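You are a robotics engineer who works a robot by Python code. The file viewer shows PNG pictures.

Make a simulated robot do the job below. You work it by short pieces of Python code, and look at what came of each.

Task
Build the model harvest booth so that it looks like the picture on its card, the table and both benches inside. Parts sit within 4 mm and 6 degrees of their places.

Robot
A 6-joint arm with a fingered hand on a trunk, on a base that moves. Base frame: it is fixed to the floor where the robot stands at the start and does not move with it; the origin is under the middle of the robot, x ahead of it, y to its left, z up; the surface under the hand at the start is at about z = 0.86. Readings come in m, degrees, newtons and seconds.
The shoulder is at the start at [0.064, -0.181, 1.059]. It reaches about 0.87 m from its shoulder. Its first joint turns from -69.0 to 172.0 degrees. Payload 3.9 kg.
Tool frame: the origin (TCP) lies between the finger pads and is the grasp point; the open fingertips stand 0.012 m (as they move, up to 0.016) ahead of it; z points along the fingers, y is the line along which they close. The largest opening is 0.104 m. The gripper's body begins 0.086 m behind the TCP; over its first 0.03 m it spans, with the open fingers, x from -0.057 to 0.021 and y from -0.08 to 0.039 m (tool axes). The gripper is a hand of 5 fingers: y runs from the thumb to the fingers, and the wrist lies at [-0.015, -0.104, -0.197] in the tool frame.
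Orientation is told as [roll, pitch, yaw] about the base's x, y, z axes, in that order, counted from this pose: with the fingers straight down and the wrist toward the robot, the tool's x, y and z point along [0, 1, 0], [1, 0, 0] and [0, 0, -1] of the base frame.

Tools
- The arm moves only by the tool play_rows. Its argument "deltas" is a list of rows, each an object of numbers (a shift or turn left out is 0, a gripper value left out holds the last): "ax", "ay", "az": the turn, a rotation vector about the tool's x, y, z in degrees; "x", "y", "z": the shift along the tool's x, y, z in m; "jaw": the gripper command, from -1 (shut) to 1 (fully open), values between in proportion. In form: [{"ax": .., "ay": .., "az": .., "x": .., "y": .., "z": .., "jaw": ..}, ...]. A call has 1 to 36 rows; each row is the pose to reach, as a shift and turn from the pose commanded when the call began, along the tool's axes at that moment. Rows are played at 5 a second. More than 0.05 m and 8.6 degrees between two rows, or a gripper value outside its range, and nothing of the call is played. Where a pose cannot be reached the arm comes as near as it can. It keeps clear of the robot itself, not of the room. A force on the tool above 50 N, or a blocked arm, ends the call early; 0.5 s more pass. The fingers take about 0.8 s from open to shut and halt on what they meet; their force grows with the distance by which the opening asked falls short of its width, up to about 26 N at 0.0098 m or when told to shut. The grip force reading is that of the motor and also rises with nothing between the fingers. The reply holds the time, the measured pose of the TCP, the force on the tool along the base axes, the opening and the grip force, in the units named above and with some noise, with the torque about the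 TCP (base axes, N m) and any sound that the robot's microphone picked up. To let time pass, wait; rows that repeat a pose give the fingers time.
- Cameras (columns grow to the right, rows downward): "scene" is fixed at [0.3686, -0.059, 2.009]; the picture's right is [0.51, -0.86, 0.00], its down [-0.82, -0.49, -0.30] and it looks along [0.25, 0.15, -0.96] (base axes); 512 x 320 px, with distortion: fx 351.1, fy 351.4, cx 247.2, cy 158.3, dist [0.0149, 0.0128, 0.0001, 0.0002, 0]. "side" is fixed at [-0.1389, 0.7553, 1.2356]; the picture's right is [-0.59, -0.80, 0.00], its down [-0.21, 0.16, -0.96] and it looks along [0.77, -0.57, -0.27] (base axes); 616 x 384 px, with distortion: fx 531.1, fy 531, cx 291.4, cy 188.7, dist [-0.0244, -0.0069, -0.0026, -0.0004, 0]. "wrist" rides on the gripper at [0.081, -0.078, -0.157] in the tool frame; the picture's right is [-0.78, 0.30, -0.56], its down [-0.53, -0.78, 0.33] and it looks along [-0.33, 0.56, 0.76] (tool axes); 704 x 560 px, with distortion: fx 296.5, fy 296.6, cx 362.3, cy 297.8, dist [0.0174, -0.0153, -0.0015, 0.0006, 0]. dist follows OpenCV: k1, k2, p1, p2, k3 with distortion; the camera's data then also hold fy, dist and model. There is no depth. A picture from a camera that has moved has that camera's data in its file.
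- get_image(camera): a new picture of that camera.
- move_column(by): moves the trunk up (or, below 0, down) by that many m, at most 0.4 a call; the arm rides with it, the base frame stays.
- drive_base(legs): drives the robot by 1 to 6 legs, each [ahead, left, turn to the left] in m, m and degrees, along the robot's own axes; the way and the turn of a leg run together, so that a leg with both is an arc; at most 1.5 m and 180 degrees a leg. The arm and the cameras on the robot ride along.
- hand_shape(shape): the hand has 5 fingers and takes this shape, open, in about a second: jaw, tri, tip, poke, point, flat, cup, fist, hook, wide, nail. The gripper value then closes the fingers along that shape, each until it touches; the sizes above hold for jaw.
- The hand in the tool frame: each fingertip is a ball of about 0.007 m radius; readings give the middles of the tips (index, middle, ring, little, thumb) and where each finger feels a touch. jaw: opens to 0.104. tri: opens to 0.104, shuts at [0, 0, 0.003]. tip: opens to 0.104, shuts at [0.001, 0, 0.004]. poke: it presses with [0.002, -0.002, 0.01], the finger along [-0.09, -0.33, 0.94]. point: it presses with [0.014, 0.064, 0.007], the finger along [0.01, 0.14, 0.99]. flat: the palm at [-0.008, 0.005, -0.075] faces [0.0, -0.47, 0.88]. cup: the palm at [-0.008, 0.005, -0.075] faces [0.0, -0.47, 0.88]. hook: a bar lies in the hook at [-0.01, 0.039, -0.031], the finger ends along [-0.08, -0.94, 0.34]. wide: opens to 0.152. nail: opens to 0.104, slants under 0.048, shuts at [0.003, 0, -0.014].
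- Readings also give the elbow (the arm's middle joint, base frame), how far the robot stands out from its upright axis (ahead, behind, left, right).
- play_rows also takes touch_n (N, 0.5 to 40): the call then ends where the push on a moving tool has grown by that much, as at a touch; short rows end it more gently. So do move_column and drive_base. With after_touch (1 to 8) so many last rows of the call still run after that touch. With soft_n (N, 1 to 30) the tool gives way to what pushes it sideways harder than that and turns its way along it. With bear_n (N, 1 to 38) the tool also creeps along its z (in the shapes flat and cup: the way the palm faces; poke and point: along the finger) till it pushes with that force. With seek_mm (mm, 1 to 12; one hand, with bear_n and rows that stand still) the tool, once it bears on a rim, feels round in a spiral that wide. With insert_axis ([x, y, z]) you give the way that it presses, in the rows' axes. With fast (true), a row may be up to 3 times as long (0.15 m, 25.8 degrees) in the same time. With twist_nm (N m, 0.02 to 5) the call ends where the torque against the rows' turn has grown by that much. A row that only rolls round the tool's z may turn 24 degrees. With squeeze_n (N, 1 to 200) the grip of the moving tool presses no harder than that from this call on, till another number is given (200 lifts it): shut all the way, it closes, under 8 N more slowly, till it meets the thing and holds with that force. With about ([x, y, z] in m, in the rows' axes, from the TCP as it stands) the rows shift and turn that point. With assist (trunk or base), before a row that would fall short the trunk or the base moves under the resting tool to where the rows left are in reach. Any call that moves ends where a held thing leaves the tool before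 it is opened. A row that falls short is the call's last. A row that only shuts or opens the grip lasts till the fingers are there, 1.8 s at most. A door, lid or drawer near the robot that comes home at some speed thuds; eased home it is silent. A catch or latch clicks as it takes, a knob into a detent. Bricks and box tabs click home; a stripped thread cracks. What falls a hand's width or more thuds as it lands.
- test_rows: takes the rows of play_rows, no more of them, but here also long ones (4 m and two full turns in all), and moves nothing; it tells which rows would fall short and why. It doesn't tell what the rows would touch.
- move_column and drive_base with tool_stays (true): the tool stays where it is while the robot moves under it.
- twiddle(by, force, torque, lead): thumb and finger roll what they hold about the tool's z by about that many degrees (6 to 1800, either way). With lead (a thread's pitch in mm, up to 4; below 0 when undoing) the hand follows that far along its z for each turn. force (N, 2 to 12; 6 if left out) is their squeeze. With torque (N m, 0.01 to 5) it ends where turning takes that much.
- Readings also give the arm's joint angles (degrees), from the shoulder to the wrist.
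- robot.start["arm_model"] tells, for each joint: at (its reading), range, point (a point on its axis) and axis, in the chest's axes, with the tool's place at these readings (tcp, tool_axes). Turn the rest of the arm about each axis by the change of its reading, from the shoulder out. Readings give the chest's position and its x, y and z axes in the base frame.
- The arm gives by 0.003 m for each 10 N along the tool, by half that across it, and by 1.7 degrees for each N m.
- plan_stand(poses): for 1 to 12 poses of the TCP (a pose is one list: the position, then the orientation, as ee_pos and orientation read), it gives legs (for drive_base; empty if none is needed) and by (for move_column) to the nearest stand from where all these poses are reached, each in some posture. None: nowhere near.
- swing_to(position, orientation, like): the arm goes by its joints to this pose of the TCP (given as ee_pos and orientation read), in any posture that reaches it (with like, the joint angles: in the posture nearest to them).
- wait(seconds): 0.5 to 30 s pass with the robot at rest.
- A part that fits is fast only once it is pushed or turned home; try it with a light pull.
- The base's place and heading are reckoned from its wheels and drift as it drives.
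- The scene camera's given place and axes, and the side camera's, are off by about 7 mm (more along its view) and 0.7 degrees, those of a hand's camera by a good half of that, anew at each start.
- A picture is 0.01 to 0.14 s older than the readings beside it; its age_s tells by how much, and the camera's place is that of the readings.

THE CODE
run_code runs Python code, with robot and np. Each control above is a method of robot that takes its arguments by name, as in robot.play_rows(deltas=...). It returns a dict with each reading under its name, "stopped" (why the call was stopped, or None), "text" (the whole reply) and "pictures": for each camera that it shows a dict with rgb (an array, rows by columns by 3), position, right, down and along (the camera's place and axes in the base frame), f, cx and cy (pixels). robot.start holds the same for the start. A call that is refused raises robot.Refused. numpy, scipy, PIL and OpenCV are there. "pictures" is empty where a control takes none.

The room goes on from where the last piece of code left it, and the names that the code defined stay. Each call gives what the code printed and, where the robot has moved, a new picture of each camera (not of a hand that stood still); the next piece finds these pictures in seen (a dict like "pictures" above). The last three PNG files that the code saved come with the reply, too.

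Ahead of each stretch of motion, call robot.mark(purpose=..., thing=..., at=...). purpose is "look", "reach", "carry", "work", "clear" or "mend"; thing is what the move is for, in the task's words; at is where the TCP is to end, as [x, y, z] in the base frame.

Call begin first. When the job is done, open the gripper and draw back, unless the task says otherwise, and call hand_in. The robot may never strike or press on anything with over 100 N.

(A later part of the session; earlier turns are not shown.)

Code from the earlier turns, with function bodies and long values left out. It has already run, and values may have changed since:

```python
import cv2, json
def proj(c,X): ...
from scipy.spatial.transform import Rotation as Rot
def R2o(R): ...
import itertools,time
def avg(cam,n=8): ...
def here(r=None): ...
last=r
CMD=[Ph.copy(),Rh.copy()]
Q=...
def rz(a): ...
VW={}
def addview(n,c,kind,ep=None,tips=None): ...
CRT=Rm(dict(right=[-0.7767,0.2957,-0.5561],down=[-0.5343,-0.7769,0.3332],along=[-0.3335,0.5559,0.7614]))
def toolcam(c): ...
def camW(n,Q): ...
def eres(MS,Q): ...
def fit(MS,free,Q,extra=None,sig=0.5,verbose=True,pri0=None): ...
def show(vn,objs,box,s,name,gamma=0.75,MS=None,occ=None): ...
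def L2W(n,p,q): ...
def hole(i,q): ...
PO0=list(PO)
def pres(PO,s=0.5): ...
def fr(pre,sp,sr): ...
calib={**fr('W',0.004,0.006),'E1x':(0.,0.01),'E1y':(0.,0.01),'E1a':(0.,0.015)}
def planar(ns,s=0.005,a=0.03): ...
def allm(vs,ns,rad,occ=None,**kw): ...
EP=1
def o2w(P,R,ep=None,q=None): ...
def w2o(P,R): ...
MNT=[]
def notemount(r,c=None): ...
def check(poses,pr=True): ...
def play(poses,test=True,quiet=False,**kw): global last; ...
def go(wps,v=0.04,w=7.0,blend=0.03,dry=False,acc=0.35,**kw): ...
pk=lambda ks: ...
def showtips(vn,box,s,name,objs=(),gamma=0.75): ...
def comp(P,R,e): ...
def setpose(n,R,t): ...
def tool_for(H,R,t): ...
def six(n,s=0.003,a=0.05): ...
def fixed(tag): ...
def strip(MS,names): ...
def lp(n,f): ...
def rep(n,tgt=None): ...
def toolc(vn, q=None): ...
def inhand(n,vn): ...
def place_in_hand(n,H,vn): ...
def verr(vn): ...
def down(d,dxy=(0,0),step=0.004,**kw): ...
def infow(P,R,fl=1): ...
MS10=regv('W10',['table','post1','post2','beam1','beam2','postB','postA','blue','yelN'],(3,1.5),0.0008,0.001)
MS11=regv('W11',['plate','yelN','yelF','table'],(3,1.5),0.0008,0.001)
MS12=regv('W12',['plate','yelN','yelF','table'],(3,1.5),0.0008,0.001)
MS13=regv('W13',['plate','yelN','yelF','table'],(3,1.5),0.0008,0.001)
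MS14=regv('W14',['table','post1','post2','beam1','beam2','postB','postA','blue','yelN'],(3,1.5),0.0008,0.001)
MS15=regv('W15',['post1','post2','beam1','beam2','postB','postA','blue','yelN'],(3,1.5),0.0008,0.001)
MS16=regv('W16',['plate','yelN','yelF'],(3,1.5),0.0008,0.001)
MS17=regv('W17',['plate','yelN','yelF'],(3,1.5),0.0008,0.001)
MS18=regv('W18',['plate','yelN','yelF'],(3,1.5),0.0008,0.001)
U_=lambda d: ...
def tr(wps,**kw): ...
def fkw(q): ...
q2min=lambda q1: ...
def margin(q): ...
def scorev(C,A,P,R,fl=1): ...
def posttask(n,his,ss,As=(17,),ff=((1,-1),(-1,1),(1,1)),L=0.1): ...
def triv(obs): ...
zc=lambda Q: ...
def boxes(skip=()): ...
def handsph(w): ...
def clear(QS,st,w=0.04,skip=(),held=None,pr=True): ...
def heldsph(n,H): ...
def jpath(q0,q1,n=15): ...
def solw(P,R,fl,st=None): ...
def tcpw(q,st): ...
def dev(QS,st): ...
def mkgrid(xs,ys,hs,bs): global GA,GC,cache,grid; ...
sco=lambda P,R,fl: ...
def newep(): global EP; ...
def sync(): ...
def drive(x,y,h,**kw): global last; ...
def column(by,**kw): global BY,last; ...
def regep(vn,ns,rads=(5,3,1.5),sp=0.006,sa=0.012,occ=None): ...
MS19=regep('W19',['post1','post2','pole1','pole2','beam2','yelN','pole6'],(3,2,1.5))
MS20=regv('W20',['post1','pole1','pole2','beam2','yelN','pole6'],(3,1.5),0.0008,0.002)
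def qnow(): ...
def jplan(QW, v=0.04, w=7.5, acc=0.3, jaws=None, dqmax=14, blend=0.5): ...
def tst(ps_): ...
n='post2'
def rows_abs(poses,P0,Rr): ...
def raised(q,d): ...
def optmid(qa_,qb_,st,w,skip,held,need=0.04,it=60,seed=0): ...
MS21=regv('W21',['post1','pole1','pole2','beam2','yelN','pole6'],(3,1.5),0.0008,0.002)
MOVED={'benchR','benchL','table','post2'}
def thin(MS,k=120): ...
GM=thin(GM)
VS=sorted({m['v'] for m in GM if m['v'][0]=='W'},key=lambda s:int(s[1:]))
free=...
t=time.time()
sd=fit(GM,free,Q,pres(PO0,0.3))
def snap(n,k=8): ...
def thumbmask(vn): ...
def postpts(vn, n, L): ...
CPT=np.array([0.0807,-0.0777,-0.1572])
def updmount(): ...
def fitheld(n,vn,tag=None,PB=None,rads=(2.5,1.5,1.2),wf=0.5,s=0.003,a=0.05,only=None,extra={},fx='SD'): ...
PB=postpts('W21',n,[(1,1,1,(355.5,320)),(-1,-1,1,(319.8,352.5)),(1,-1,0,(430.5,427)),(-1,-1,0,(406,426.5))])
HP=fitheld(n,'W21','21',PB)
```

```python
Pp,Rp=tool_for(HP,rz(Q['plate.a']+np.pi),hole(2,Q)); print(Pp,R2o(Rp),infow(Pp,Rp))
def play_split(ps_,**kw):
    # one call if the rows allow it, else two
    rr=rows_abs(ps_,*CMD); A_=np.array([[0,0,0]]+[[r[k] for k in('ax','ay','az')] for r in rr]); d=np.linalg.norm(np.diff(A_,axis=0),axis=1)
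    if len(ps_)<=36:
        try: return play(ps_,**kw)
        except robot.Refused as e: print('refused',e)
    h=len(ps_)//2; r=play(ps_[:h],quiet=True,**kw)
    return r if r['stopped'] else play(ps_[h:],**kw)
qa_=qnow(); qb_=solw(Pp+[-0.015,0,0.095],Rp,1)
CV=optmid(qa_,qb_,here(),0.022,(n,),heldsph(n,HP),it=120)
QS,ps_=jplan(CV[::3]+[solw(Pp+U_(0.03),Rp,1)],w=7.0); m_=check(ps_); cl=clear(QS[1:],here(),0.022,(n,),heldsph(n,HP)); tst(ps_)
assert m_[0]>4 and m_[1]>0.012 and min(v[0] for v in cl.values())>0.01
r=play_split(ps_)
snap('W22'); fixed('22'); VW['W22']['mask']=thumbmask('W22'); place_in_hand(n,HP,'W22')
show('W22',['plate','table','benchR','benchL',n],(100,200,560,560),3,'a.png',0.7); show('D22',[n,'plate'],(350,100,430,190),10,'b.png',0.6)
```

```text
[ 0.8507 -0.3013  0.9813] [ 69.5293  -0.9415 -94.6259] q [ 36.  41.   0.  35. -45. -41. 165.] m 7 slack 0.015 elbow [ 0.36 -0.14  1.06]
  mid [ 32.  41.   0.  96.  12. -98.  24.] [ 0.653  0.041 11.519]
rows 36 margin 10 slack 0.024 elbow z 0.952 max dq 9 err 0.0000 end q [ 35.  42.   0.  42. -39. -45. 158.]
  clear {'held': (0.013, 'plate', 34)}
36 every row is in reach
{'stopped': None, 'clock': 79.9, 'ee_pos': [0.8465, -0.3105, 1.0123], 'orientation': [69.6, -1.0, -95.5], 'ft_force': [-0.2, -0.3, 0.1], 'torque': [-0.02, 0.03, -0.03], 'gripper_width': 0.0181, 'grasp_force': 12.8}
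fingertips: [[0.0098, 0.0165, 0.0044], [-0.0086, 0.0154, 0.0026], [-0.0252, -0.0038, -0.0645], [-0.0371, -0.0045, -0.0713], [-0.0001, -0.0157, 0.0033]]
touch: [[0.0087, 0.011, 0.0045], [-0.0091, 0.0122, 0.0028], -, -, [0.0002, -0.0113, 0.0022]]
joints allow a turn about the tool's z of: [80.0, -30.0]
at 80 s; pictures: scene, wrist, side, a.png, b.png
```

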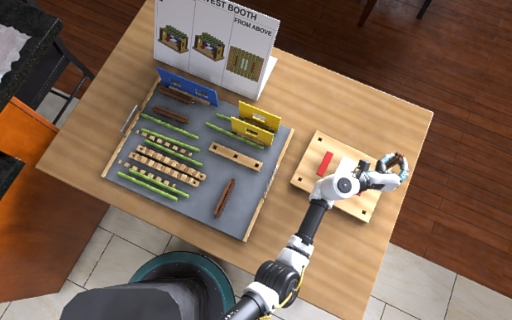

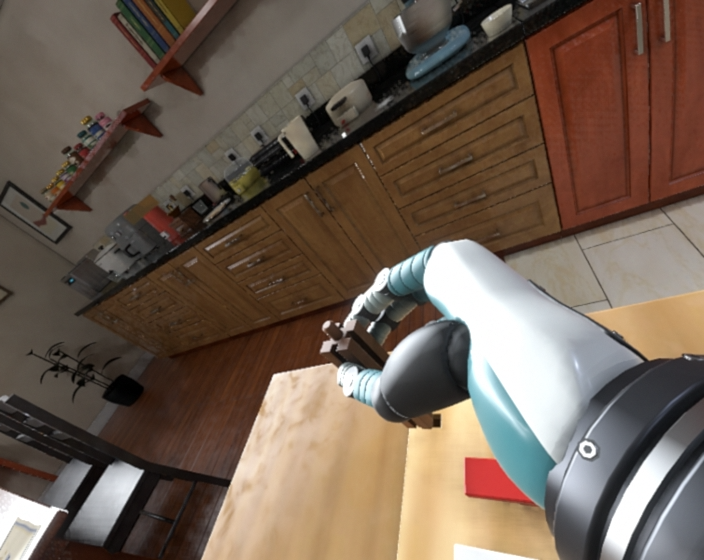

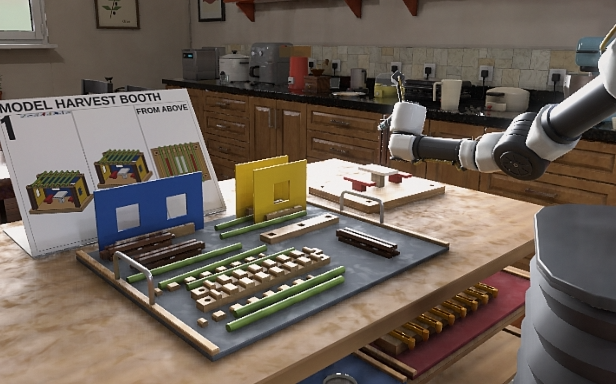

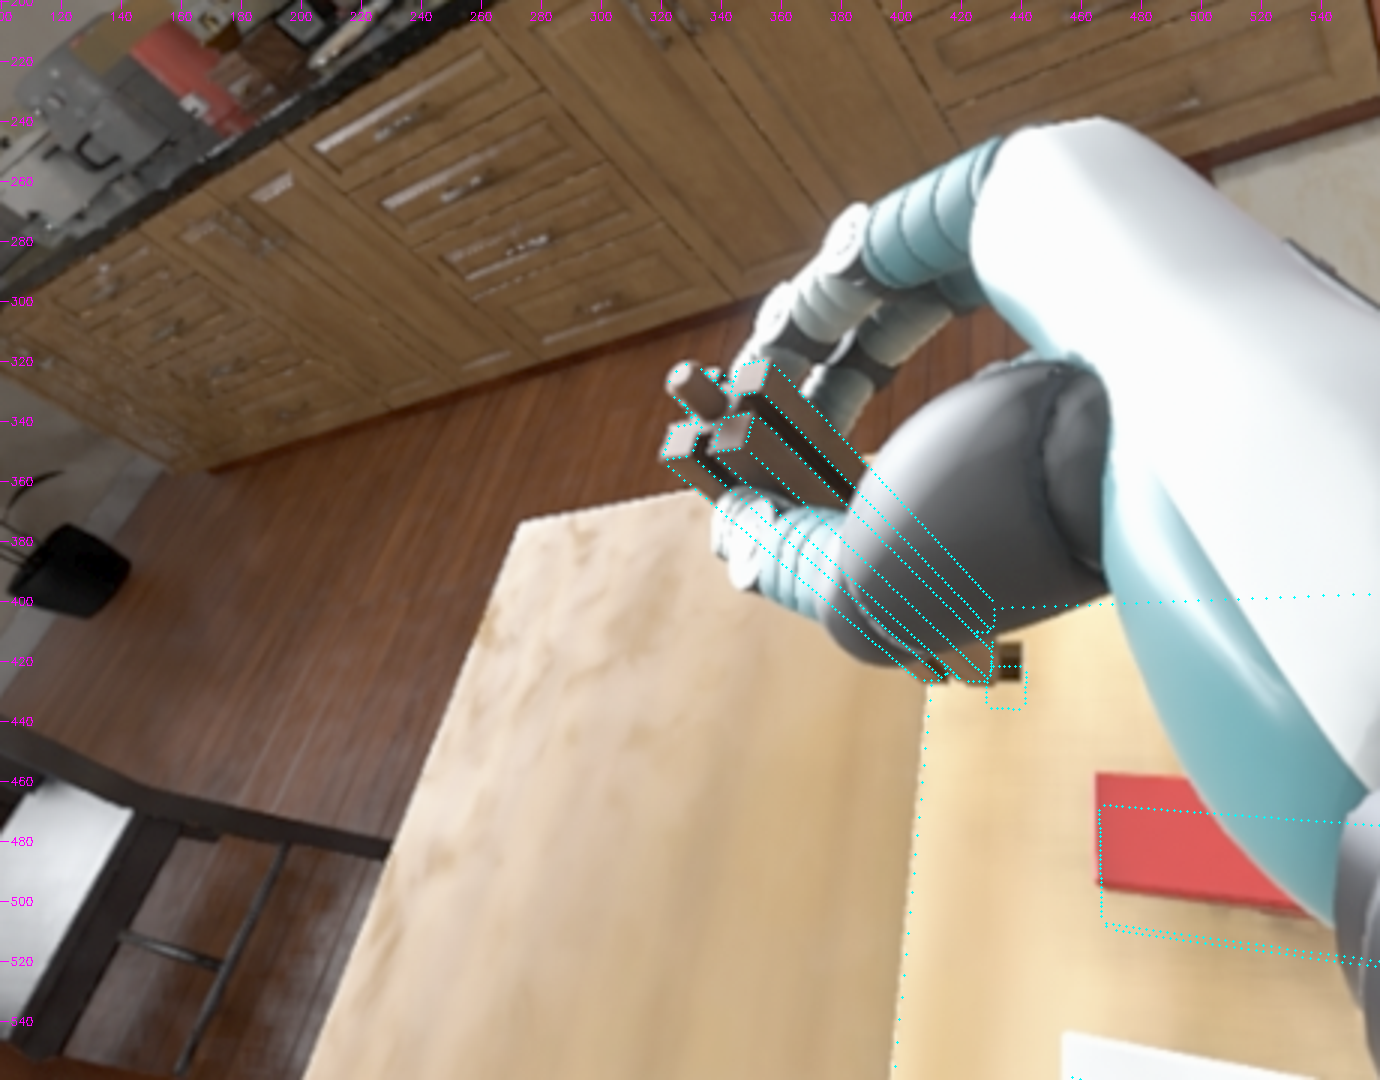

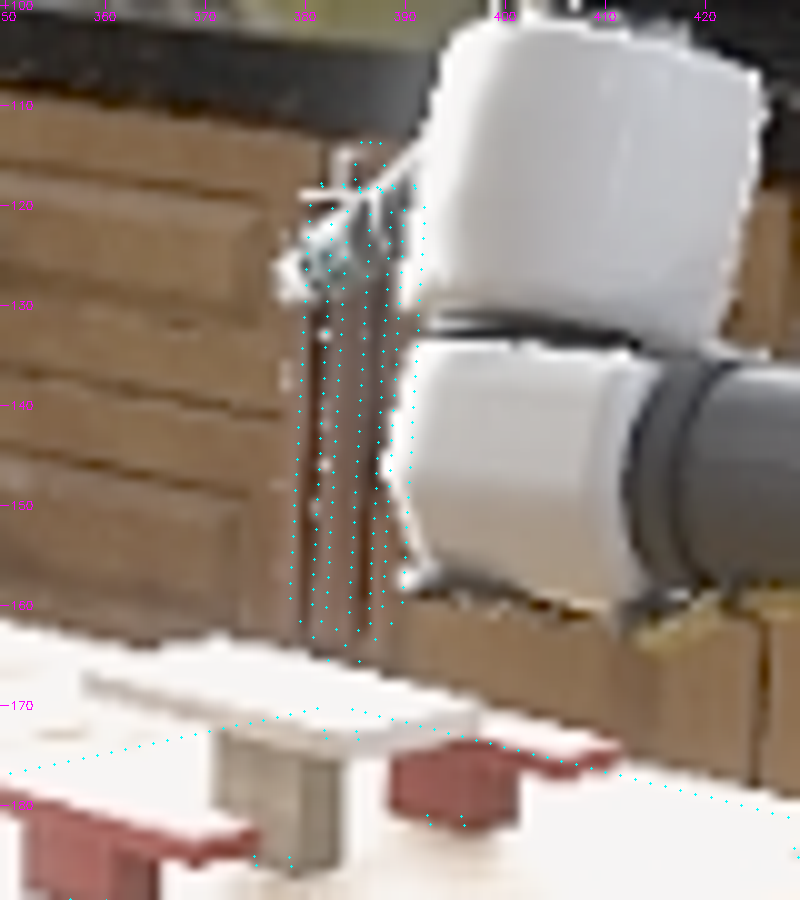

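```python
P22=[('W22',lp('plate',lambda q:(q['pa']-q['hh'],-q['pb']-q['hh'],0)),np.array((440,413.5))),('W22',lp('plate',lambda q:(q['pa']-q['hh'],-q['pb']+q['hh'],0)),np.array((440,427))),
 ('W22',lp('benchR',lambda q:(q['bL'],-q['bW'],q['bH'])),np.array((465,457.3))),('W22',lp('benchR',lambda q:(q['bL'],q['bW'],q['bH'])),np.array((464.7,495))),('W22',lp('table',lambda q:(q['tL'],-q['tW'],q['tH'])),np.array((453.7,543.5)))]
fit([],fr('W22:',0.005,0.003),Q,pres(P22,0.7)); print([round(Q['W22:%d'%i],4) for i in range(6)]); place_in_hand(n,HP,'W22')
MS22=allm(['W22'],['plate'],2,step=2)+allm(['W22'],['benchR','table'],2,step=6,only=(0,))
for m in MS22[1:]: m['w']*=0.4
free.update(fr('W22:',0.0006,0.0012))
for i in range(3): free['W%d'%i]=(0.,0.004)
GM2=GM+MS22[:1]
sd=fit(GM2,free,Q,pres(PO0+P22[:2],0.3)); sd=fit(GM2,free,Q,pres(PO0+P22[:2],0.3))
pk(list(calib)+['E2x','E2y','E2a','zt','zp','plate.x','plate.y','plate.a']); print(np.array([sd[k] for k in calib]))
for v in VS+['W22']: print(v,np.array([Q['%s:%d'%(v,i)] for i in range(6)]),np.median(np.abs(np.concatenate(eres([m for m in GM2 if m['v']==v],Q)))).round(2))
for nn,hi in(('benchR',6),('benchL',4),('table',5)): setpose(nn,rz(Q['plate.a']),hole(hi,Q))
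print('mount shift in tool axes',CRT.T@np.array([Q['W0'],Q['W1'],Q['W2']]))
show('W22',['plate','table','benchR','benchL'],(380,370,560,560),5,'a.png',0.9); showtips('W14',(330,260,420,440),5,'b.png')
```

```text
n 0 med|e| None extra rms 0.48
[-0.0002, 0.0062, -0.0026, 0.0009, 0.0006, 0.0002]
n 10588 med|e| 0.187 extra rms 0.51
n 10588 med|e| 0.186 extra rms 0.51
{'W0': -0.0007, 'W1': 0.0007, 'W2': -0.0027, 'W3': 0.0008, 'W4': 0.0063, 'W5': 0.0067, 'E1x': -0.0006, 'E1y': 0.0089, 'E1a': 0.0123, 'E2x': -0.0016, 'E2y': 0.0104, 'E2a': 0.011, 'zt': 0.8678, 'zp': 0.8795, 'plate.x': 0.7711, 'plate.y': -0.1938, 'plate.a': 0.0326}
[0.0005 0.0007 0.0009 0.0006 0.0004 0.0006 0.0009 0.0009 0.001 ]
W0 [-0.0002 -0.0001  0.0004 -0.0003 -0.0003  0.0002] 0.13
W1 [ 0.0003 -0.      0.0002 -0.0004 -0.0009 -0.0001] 0.22
W2 [ 0.0008 -0.0002  0.0005  0.0008 -0.001   0.0012] 0.32
W3 [ 0.0002 -0.0003  0.0006  0.0006  0.0001  0.0002] 0.19
W4 [-0.0001  0.0002 -0.0005  0.0016 -0.0007  0.0009] 0.2
W5 [-0.0014  0.0003  0.0006  0.0017  0.0006  0.0005] 0.19
W6 [-0.0007  0.0002  0.0002 -0.001   0.0015  0.0005] 0.18
W7 [ 0.0003  0.0001  0.0004 -0.0004  0.0005 -0.001 ] 0.14
W8 [-0.0005  0.     -0.0003 -0.0018  0.0006 -0.0007] 0.16
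W9 [ 0.     -0.0002 -0.0004 -0.0008  0.0005 -0.0003] 0.19
W10 [-0.0003  0.0005  0.0009 -0.      0.0005  0.0002] 0.2
W11 [-0.     -0.0002  0.0005  0.0011  0.0007  0.0002] 0.09
W12 [ 0.0002  0.0001 -0.0002  0.0003  0.0008 -0.0023] 0.09
W13 [ 0.0005  0.0006  0.0006  0.0012 -0.0005  0.0002] 0.11
W14 [-0.0001 -0.     -0.0008 -0.0008  0.0005 -0.0008] 0.18
W15 [ 0.0004 -0.0003 -0.0009 -0.0003  0.002   0.0002] 0.16
W16 [-0.0001 -0.0002 -0.0009  0.0001  0.0004 -0.0003] 0.11
W17 [ 0.0005 -0.0009  0.0005  0.0013 -0.0001 -0.0002] 0.09
W18 [ 0.0003  0.0002 -0.001   0.     -0.0005  0.0011] 0.11
W19 [ 0.     -0.0004 -0.0001 -0.0027 -0.0022 -0.0001] 0.21
W20 [ 0.0002  0.0001 -0.0003 -0.0007 -0.002   0.0002] 0.31
W21 [-0.0001 -0.0002 -0.0003 -0.0017 -0.0021 -0.0003] 0.22
W22 [-0.0001  0.0006 -0.0001  0.001   0.     -0.0005] 0.13
mount shift in tool axes [ 0.0011 -0.0022 -0.0014]
at 80 s; pictures: a.png, b.png
```

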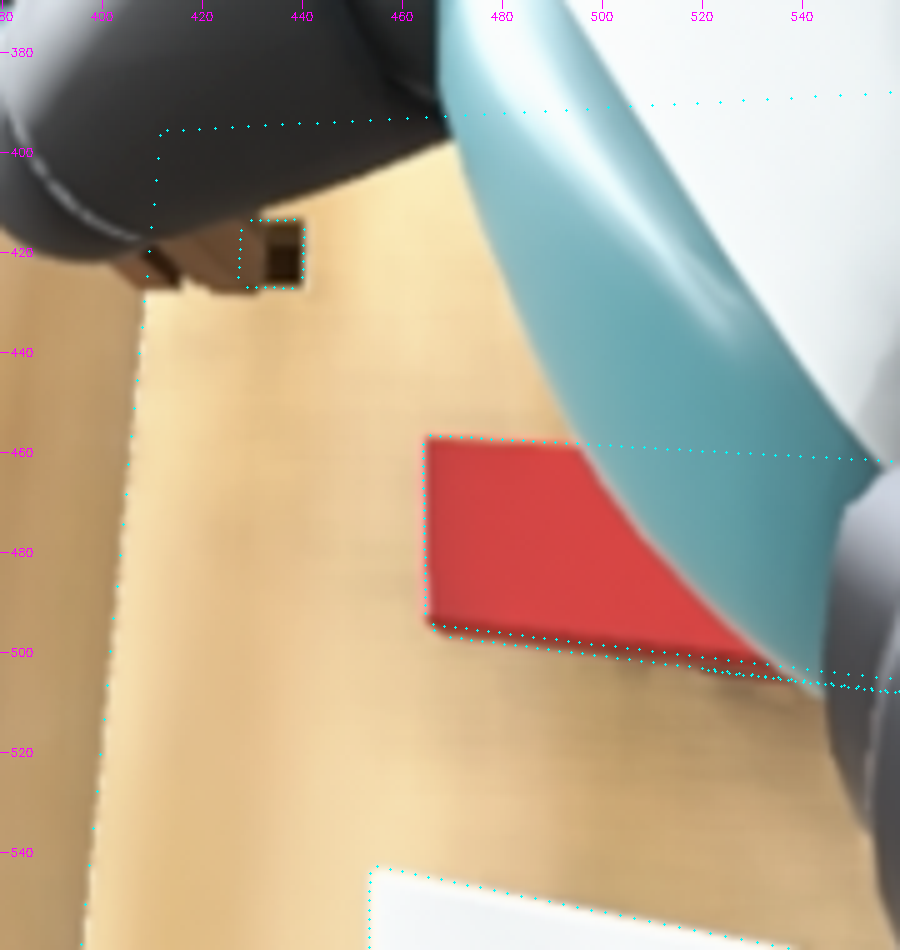

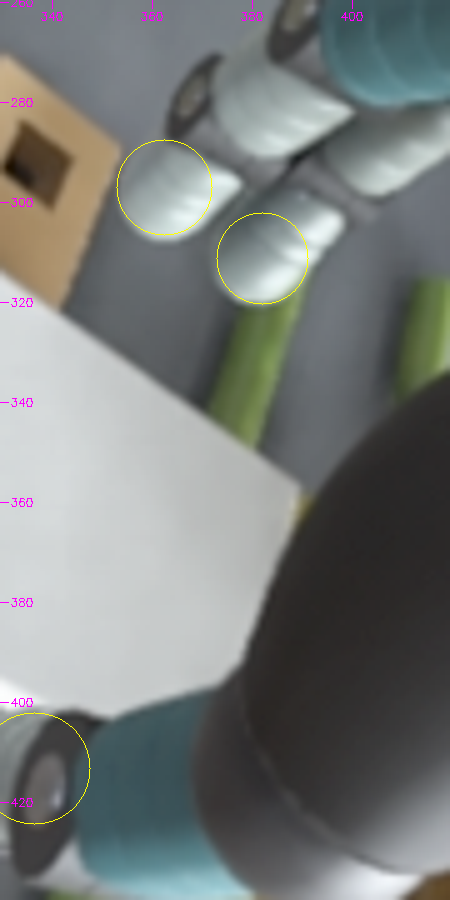

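```python
GM=GM2
place_in_hand(n,(HP[0],HP[1]+[0.002,-0.002,-0.001]),'W21'); fit([],six(n,0.003,0.01),Q,pres(PB,0.5)); HP21=fitheld(n,'W21','21',PB); print(HP21)
place_in_hand(n,HP21,'W22'); rep(n)
HP=fitheld(n,'W22','22',None,(1.5,1.2),wf=0.3,s=0.001,a=0.015,fx='D'); print(HP)
print('tip',L2W(n,(0,0,-Q['sTenL']),Q),'hole',hole(2,Q))
show('W22',[n,'plate'],(305,305,455,445),8,'a.png',0.6); show('D22',[n,'plate'],(360,105,410,180),14,'b.png',0.6); show('S22',[n,'plate'],(365,140,420,190),14,'c.png')
```

```text
n 0 med|e| None extra rms 0.73
W21:149/0.26 S21:65/0.54 D21:101/0.27 sd [0.0002 0.0001 0.0002 0.0015 0.0068 0.0019]
post2 [0.5812 0.1549 0.9603] [-81.97 -83.24  87.18]
(array([[-0.3494,  0.0236,  0.9367],
       [ 0.1139,  0.9933,  0.0175],
       [-0.93  ,  0.1128, -0.3498]]), array([-0.0946, -0.0011,  0.041 ]))
post2 [ 0.8554 -0.2999  0.9103] [  -0.1     0.11 -178.34]
W22:152/0.26 D22:86/0.31 sd [0.0003 0.0002 0.0004 0.007  0.0024 0.0032]
post2 [ 0.8536 -0.2981  0.9122] [  -0.47   -0.16 -179.44]
(array([[-0.3455,  0.0109,  0.9384],
       [ 0.0948,  0.9952,  0.0233],
       [-0.9336,  0.097 , -0.3449]]), array([-0.0935, -0.0027,  0.0384]))
tip [ 0.8535 -0.298   0.9016] hole [ 0.8549 -0.3061  0.8795]
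at 80 s; pictures: a.png, b.png, c.png
```

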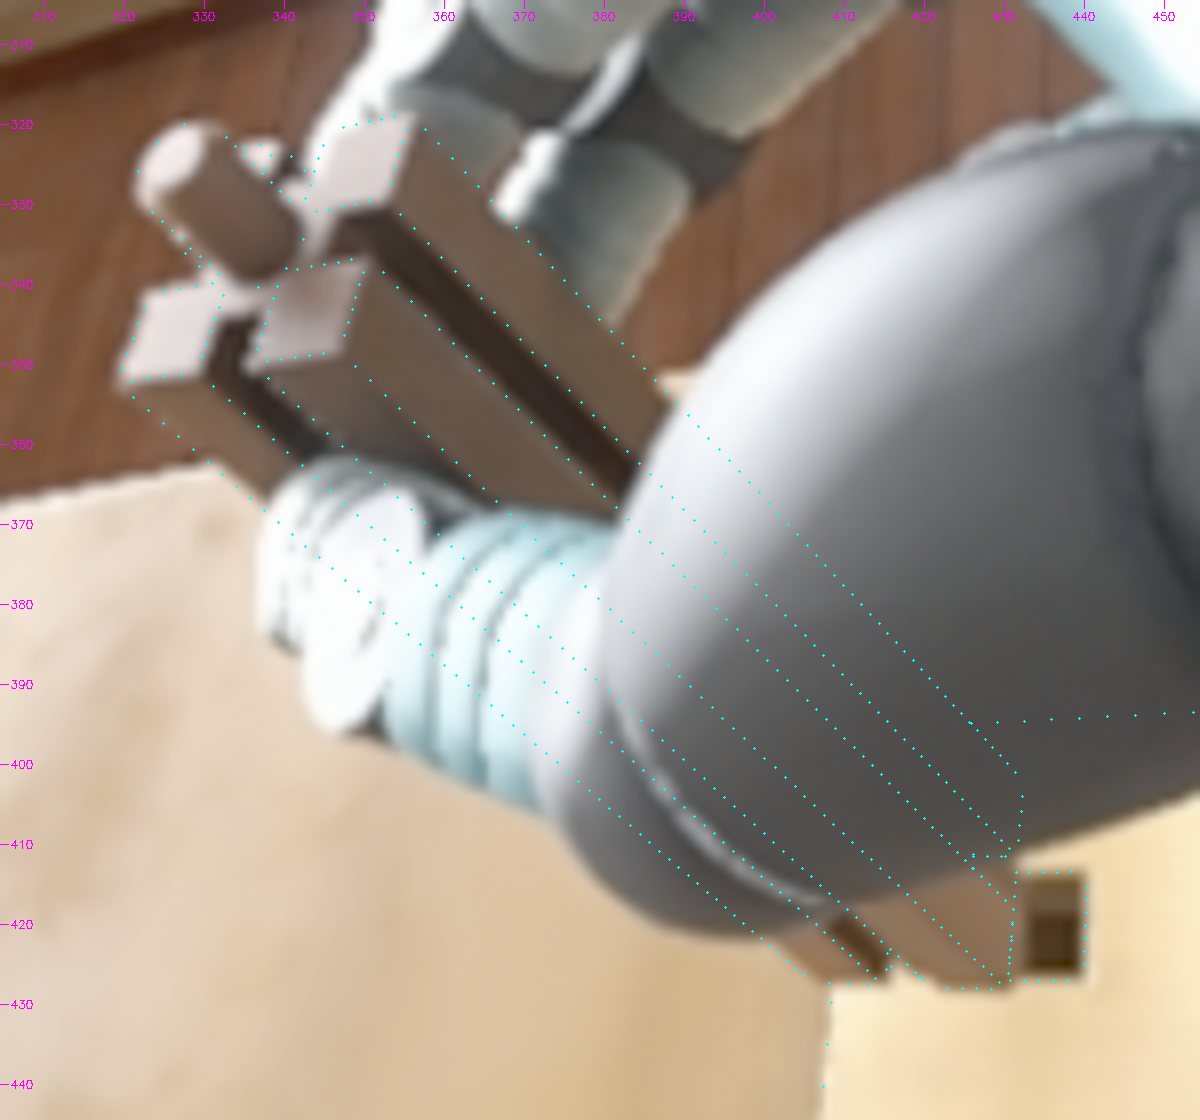

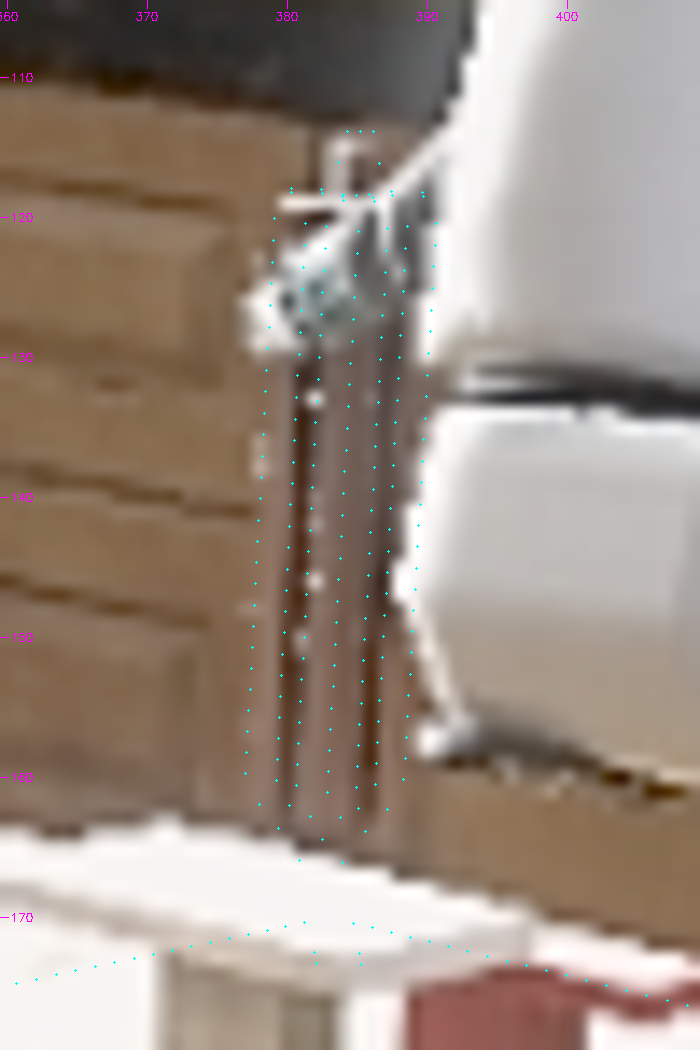

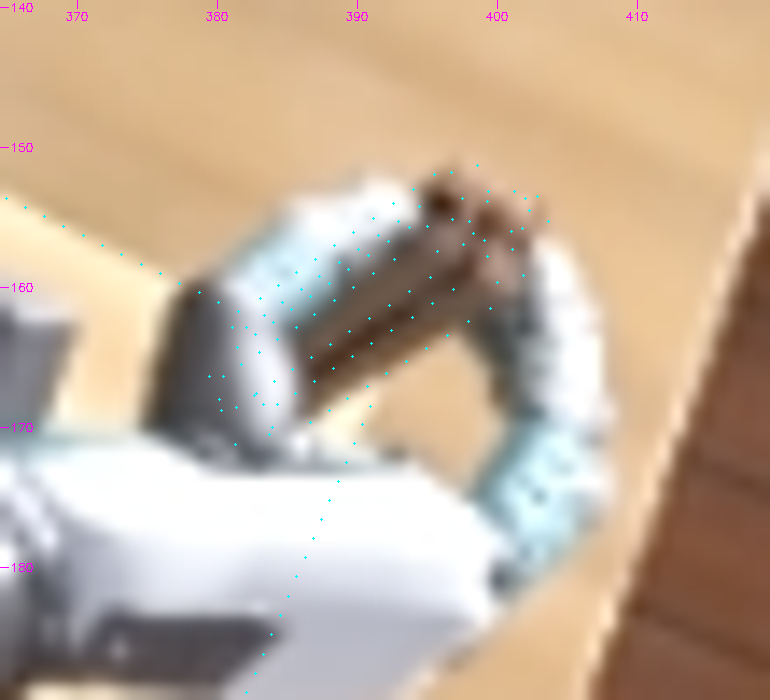

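```python
def fitheld(n,vn,tag=None,PB=None,rads=(2.5,1.5,1.2),wf=0.5,s=0.003,a=0.05,only=None,extra={},fx='SD',H0=None,anch=(),sa=0.0002):
    def ex(q):
        out=[pres(PB,0.6)(q)] if PB else []
        if H0 is not None:
            P,R=toolc(vn,q)
            for p,sg_ in anch:
                x0=H0[0]@np.array(p)+H0[1]; d=x0-CPT; d/=np.linalg.norm(d); out.append([(R.T@(L2W(n,p,q)-P)-x0)@d/sg_])
        return np.concatenate(out) if out else np.zeros(1)
    for rad in rads:
        M_=allm([vn],[n],rad,step=2,only=only)
        if tag:
            F=allm([k+tag for k in fx],[n],1.2,step=2,silonly=True)
            for m in F: m['w']*=wf
            M_+=F
        sd=fit(M_,{**six(n,s,a),**extra},Q,ex,verbose=False)
    E=eres(M_,Q); print(' '.join('%s:%d/%.2f'%(m['v'],len(e),np.median(np.abs(e))) for m,e in zip(M_,E)),'sd',np.array(list(sd.values()))[:6]); rep(n); return inhand(n,vn)
place_in_hand(n,HP21,'W22')
HP=fitheld(n,'W22','22',None,(1.5,1.2),wf=0.4,s=0.001,a=0.015,fx='D',H0=HP21,anch=[((0,0,0.1),0.0001),((0,0,0),0.0004)]); print(HP)
print('tip',L2W(n,(0,0,-Q['sTenL']),Q),'hole',hole(2,Q))
Rpo=rz(Q['plate.a']+np.pi); Pp,Rp=tool_for(HP,Rpo,hole(2,Q)+U_(Q['sTenL']+0.003)); e=verr('W22'); print(e[0],Rot.from_matrix(e[1]).as_rotvec(degrees=True))
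_=tr([comp(Pp,Rp,e)],v=0.01,w=3); _=tr([comp(Pp-U_(0.016),Rp,e)],v=0.01,w=3)
```

```text
W22:145/0.38 D22:89/0.39 sd [0.0003 0.0002 0.0001 0.0075 0.002  0.0028]
post2 [ 0.8553 -0.2992  0.9107] [  -0.62   -0.1  -179.1 ]
(array([[-0.3463,  0.0106,  0.938 ],
       [ 0.1007,  0.9946,  0.026 ],
       [-0.9327,  0.1034, -0.3455]]), array([-0.0943, -0.0018,  0.0406]))
tip [ 0.8553 -0.2991  0.9001] hole [ 0.8549 -0.3061  0.8795]
[ 0.0013 -0.0001  0.002 ] [ 0.0504 -0.0951 -0.2482]
rows 4 margin 11 slack 0.021 elbow z 1.052 max dq 3 err 0.0000 end q [ 34.  42.   0.  40. -41. -42. 161.]
every row is in reach
rows 6 margin 7 slack 0.016 elbow z 1.052 max dq 3 err 0.0000 end q [ 34.  41.   0.  36. -45. -39. 165.]
every row is in reach
at 80 s; pictures: scene, wrist, side
```

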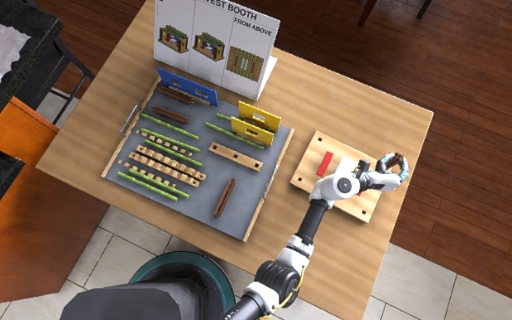

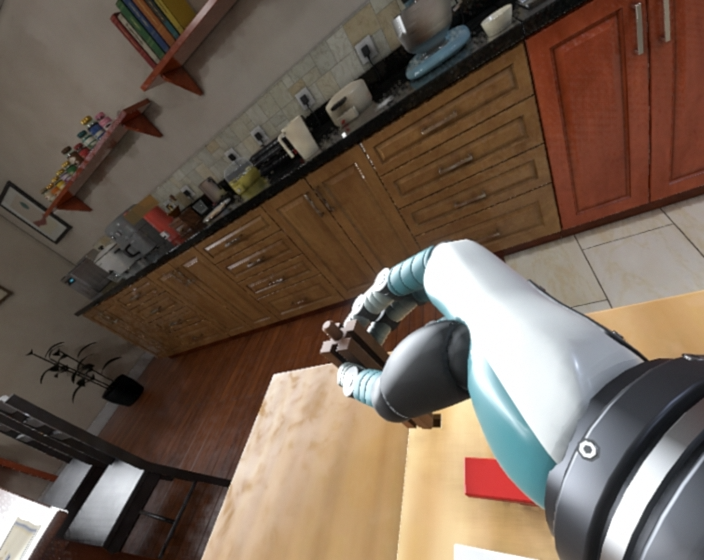

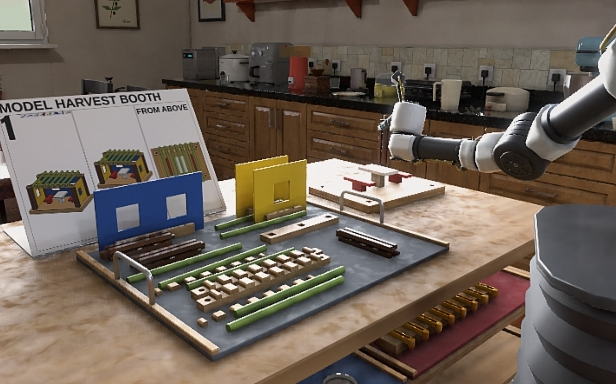

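```python
_=clear([solw(*comp(Pp-U_(0.016),Rp,e),1)],here(),0.022,(n,))
r=go([comp(Pp,Rp,e)],v=0.01,w=3)
def regplate(vn,extra=(),rads=(3,1.5),sp=0.0008,sr=0.0012):
    for rad in rads:
        M_=allm([vn],['plate'],rad,step=2)+allm([vn],list(extra),rad,step=5,only=(0,))
        for m in M_[1:]: m['w']*=0.4
        fit(M_,fr(vn+':',sp,sr),Q,verbose=False)
    print(vn,'reg',np.array([Q['%s:%d'%(vn,i)] for i in range(6)]),[(m['o'],len(e),np.median(np.abs(e)).round(2)) for m,e in zip(M_,eres(M_,Q))]); return M_
snap('W23'); fixed('23'); VW['W23']['mask']=thumbmask('W23'); place_in_hand(n,HP,'W23')
regplate('W23',['benchR','table']); place_in_hand(n,HP,'W23'); rep(n); print('tip',L2W(n,(0,0,-Q['sTenL']),Q),'hole',hole(2,Q))
show('W23',[n,'plate','benchR'],(385,385,485,505),8,'a.png',0.8); show('D23',[n,'plate'],(360,110,410,185),12,'b.png',0.6)
```

```text
clear {'forearm': (0.038, 'table', 0), 'wrist': (0.029, 'plate', 0)}
rows 4 margin 11 slack 0.021 elbow z 1.052 max dq 3 err 0.0000 end q [ 34.  42.   0.  40. -41. -42. 161.]
{'stopped': None, 'clock': 81.1, 'ee_pos': [0.8466, -0.3172, 0.9951], 'orientation': [69.8, -1.5, -94.5], 'ft_force': [-0.3, -0.2, -0.5], 'torque': [-0.04, 0.0, 0.01], 'gripper_width': 0.0183, 'grasp_force': 12.9}
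fingertips: [[0.0098, 0.0165, 0.0044], [-0.0086, 0.0154, 0.0026], [-0.0252, -0.0038, -0.0645], [-0.0371, -0.0045, -0.0713], [-0.0001, -0.0157, 0.0033]]
touch: [[0.0094, 0.0109, 0.0037], [-0.0082, 0.0118, 0.003], -, -, [0.0, -0.011, 0.0023]]
joints allow a turn about the tool's z of: [90.0, -20.0]
W23 reg [ 0.0009 -0.0003  0.0006 -0.0001 -0.0005 -0.0003] [('plate', 27, np.float64(0.16)), ('benchR', 40, np.float64(0.39)), ('table', 1, np.float64(0.55))]
post2 [ 0.8564 -0.3059  0.893 ] [  -0.03    0.06 -178.06]
tip [ 0.8564 -0.3059  0.8824] hole [ 0.8549 -0.3061  0.8795]
at 81 s; pictures: scene, wrist, side, a.png, b.png
```

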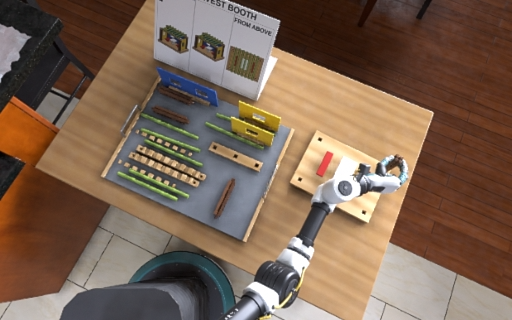

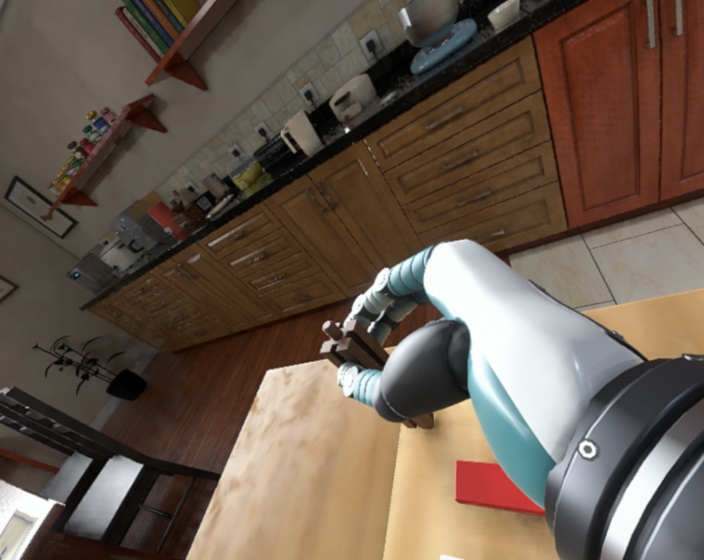

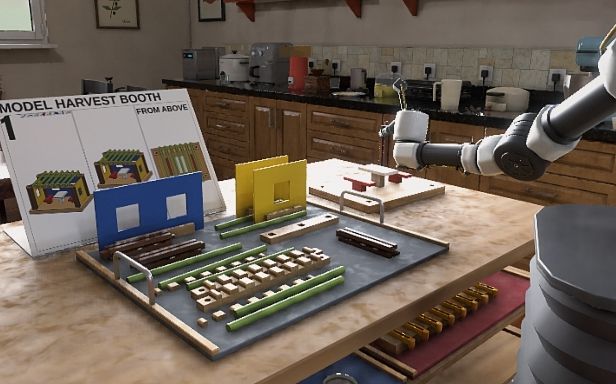

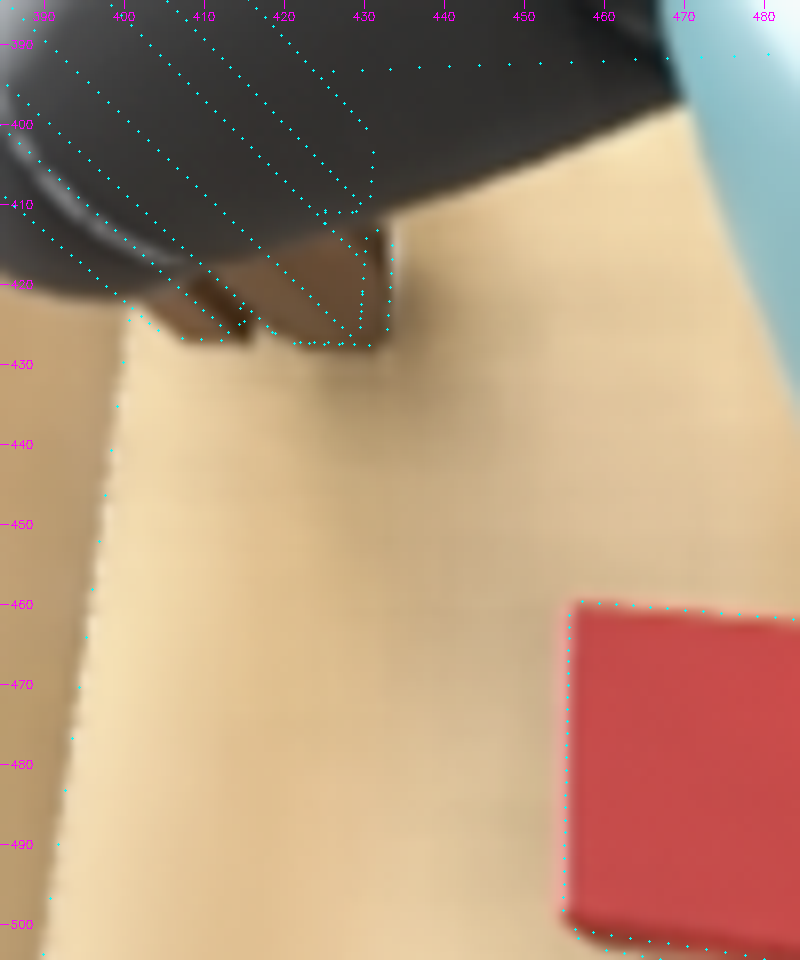

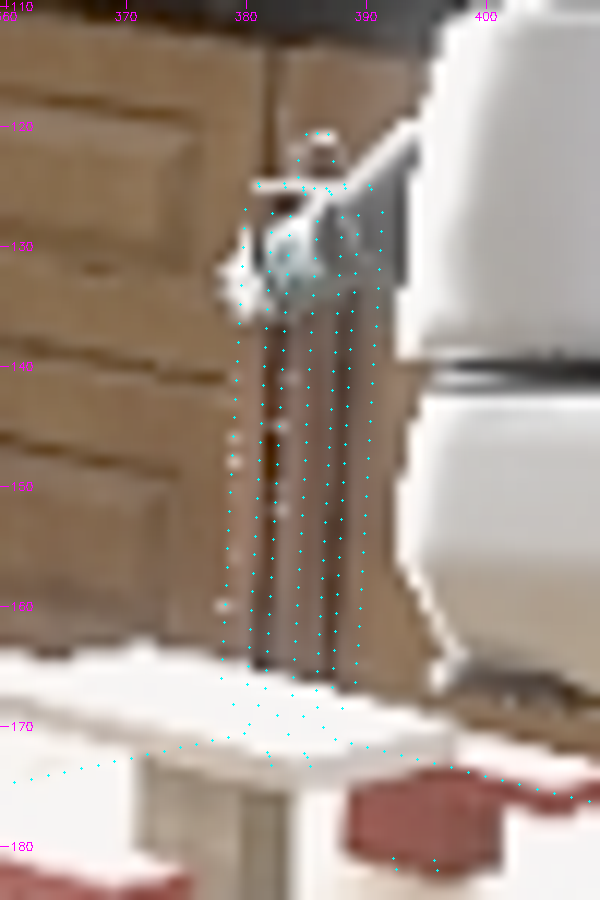

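```python
z0=last['ee_pos'][2]
r=down(0.0165,(-0.0009,0.0),step=0.0025,touch_n=4)
print(z0-r['ee_pos'][2])
snap('W24'); fixed('24'); VW['W24']['mask']=thumbmask('W24'); place_in_hand(n,HP,'W24')
regplate('W24',['benchR']); place_in_hand(n,HP,'W24'); H_=fitheld(n,'W24','24',None,(2.5,1.5,1.2),wf=0.4,s=0.002,a=0.02,fx='D',H0=HP,anch=[((0,0,0.1),0.0002)]); print('hole',hole(2,Q))
show('W24',[n,'plate','benchR'],(305,305,465,465),6,'a.png',0.8); show('D24',[n,'plate'],(360,110,410,185),12,'b.png',0.6)
```

```text
{'stopped': "stopped in row 4: the force on the tool changed by as much as was asked; the commanded pose now lies on the row's line, as far along as the tool got", 'clock': 82.3, 'ee_pos': [0.8465, -0.3169, 0.9923], 'orientation': [69.8, -1.5, -94.5], 'ft_force': [0.6, 1.0, 1.7], 'torque': [0.04, -0.01, -0.03], 'gripper_width': 0.0158, 'grasp_force': 16.5}
fingertips: [[0.01, 0.016, 0.004], [-0.0077, 0.0154, 0.0024], [-0.0252, -0.0038, -0.0645], [-0.0371, -0.0045, -0.0713], [0.0004, -0.0153, 0.0037]]
touch: [[0.0099, 0.011, 0.0056], [-0.0084, 0.0106, 0.0033], -, -, [0.0002, -0.0109, 0.0032]]
joints allow a turn about the tool's z of: [90.0, -20.0]
stopped in row 4: the force on the tool changed by as much as was asked; the commanded pose now lies on the row's line, as far along as the tool got
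0.0028000000000000247
W24 reg [ 0.0005 -0.0005  0.0004 -0.0002 -0.0003 -0.0002] [('plate', 21, np.float64(0.08)), ('benchR', 41, np.float64(0.32))]
W24:156/0.27 D24:69/0.45 sd [0.0002 0.0001 0.0001 0.0066 0.0015 0.0021]
post2 [ 0.8521 -0.3055  0.8909] [  -0.53   -2.67 -179.41]
hole [ 0.8549 -0.3061  0.8795]
at 82 s; pictures: scene, wrist, side, a.png, b.png
```

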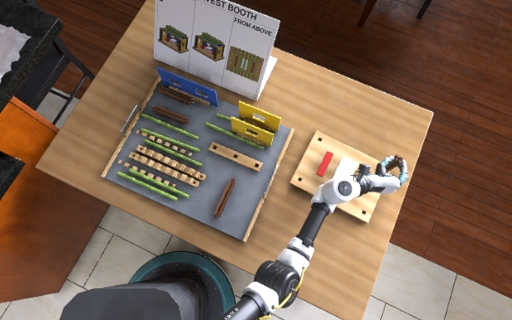

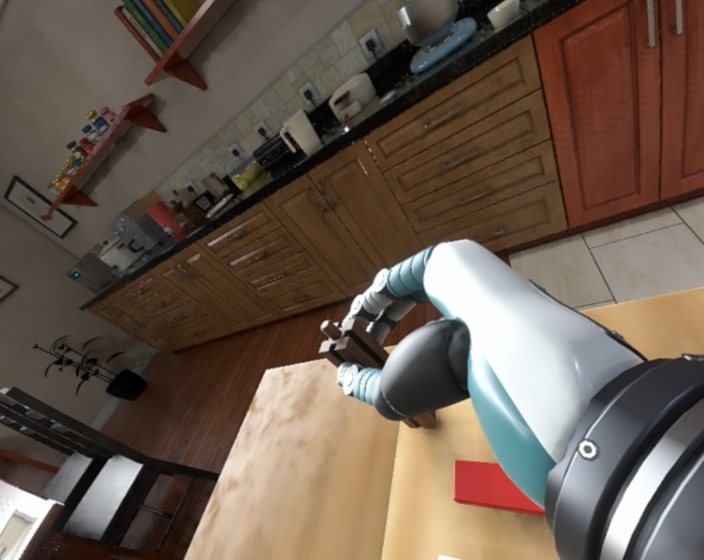

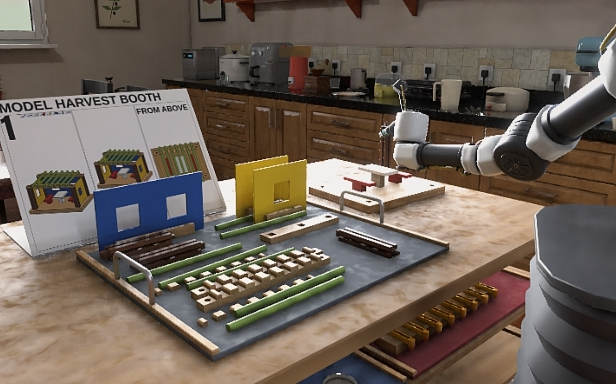

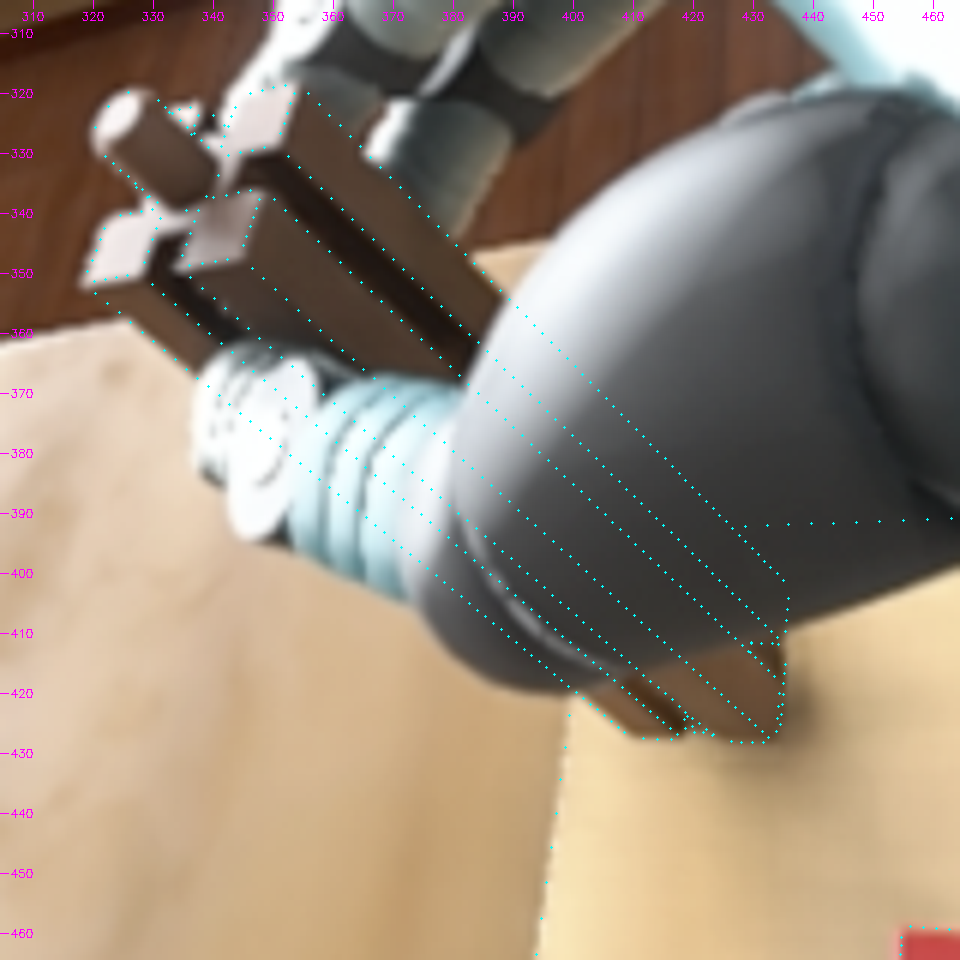

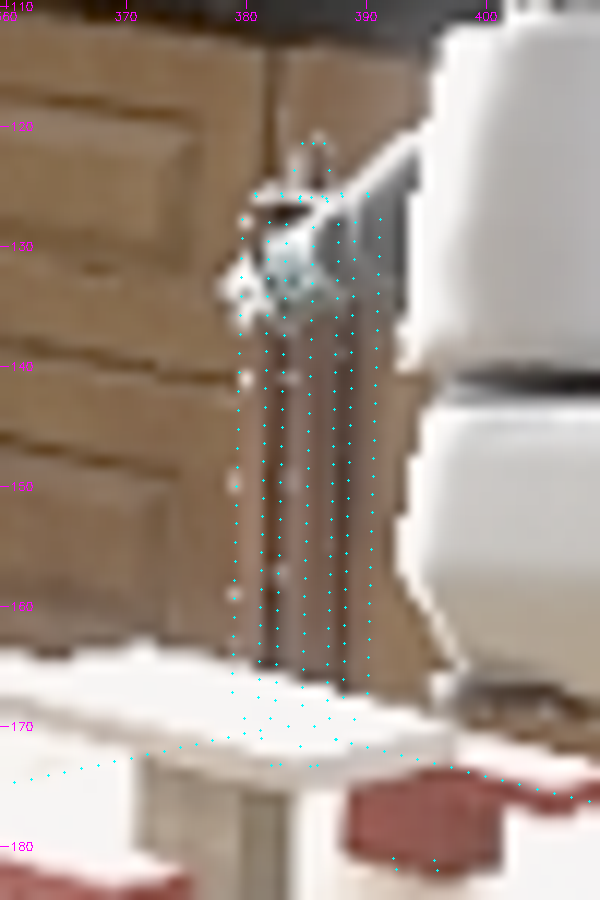

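```python
HP=H_; print(HP)
e=verr('W24'); print(e[0],Rot.from_matrix(e[1]).as_rotvec(degrees=True))
e=(np.array([0.0022,0.0,0.002]),e[1])   # tracking offset as measured in free air
Pp,Rp=tool_for(HP,Rpo,hole(2,Q)+U_(Q['sTenL']+0.003)); _=tr([comp(Pp-U_(0.016),Rp,e)],v=0.01,w=3)
p0,R_=o2w(*CMD)
robot.mark(purpose="mend",thing="post",at=w2o(Pp,Rp)[0].tolist())
r=go([(p0+U_(0.003),R_),comp(Pp,Rp,e)],v=0.005,w=2)
snap('W25'); fixed('25'); VW['W25']['mask']=thumbmask('W25'); place_in_hand(n,HP,'W25')
regplate('W25',['benchR']); place_in_hand(n,HP,'W25'); H_=fitheld(n,'W25','25',None,(2.5,1.5,1.2),wf=0.4,s=0.002,a=0.02,fx='D',H0=HP21,anch=[((0,0,0.1),0.0002)]); print('tip',L2W(n,(0,0,-Q['sTenL']),Q),'hole',hole(2,Q),H_)
show('W25',[n,'plate','benchR'],(385,395,465,475),10,'a.png',0.8); show('D25',[n,'plate'],(360,110,410,185),12,'b.png',0.6)
```

```text
(array([[-0.3033, -0.0049,  0.9529],
       [ 0.079 ,  0.9964,  0.0303],
       [-0.9496,  0.0845, -0.3018]]), array([-0.0955, -0.0021,  0.0363]))
[ 0.0038 -0.0002  0.0014] [ 0.1278 -0.0602 -0.1925]
rows 4 margin 0 slack 0.015 elbow z 1.048 max dq 3 err 0.0000 end q [ 33.  42.   0.  36. -49. -37. 172.]
every row is in reach
rows 5 margin 5 slack 0.021 elbow z 1.049 max dq 3 err 0.0000 end q [ 32.  43.   0.  40. -45. -39. 167.]
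{'stopped': None, 'clock': 83.6, 'ee_pos': [0.8456, -0.3174, 0.9929], 'orientation': [72.1, -1.9, -92.9], 'ft_force': [-0.1, 0.0, -0.7], 'torque': [-0.02, 0.01, 0.0], 'gripper_width': 0.0167, 'grasp_force': 12.9}
fingertips: [[0.0079, 0.0155, 0.0043], [-0.0096, 0.0161, 0.0024], [-0.0247, -0.0035, -0.0657], [-0.0371, -0.0045, -0.0713], [-0.0001, -0.0153, 0.003]]
touch: [[0.0092, 0.0113, 0.0046], [-0.0084, 0.0114, 0.0039], -, -, [-0.0003, -0.0113, 0.002]]
joints allow a turn about the tool's z of: [80.0, -10.0]
W25 reg [ 0.0008 -0.0002  0.0005  0.0001 -0.0004 -0.0004] [('plate', 30, np.float64(0.09)), ('benchR', 41, np.float64(0.38))]
W25:173/0.27 D25:77/0.35 sd [0.0002 0.0001 0.0001 0.0066 0.0014 0.0017]
post2 [ 0.8534 -0.3056  0.893 ] [   0.04   -0.68 -177.83]
tip [ 0.8532 -0.3056  0.8823] hole [ 0.8549 -0.3061  0.8795] (array([[-0.2995, -0.006 ,  0.9541],
       [ 0.0786,  0.9964,  0.0309],
       [-0.9509,  0.0843, -0.2979]]), array([-0.0964, -0.0024,  0.0356]))
at 84 s; pictures: scene, wrist, side, a.png, b.png
```

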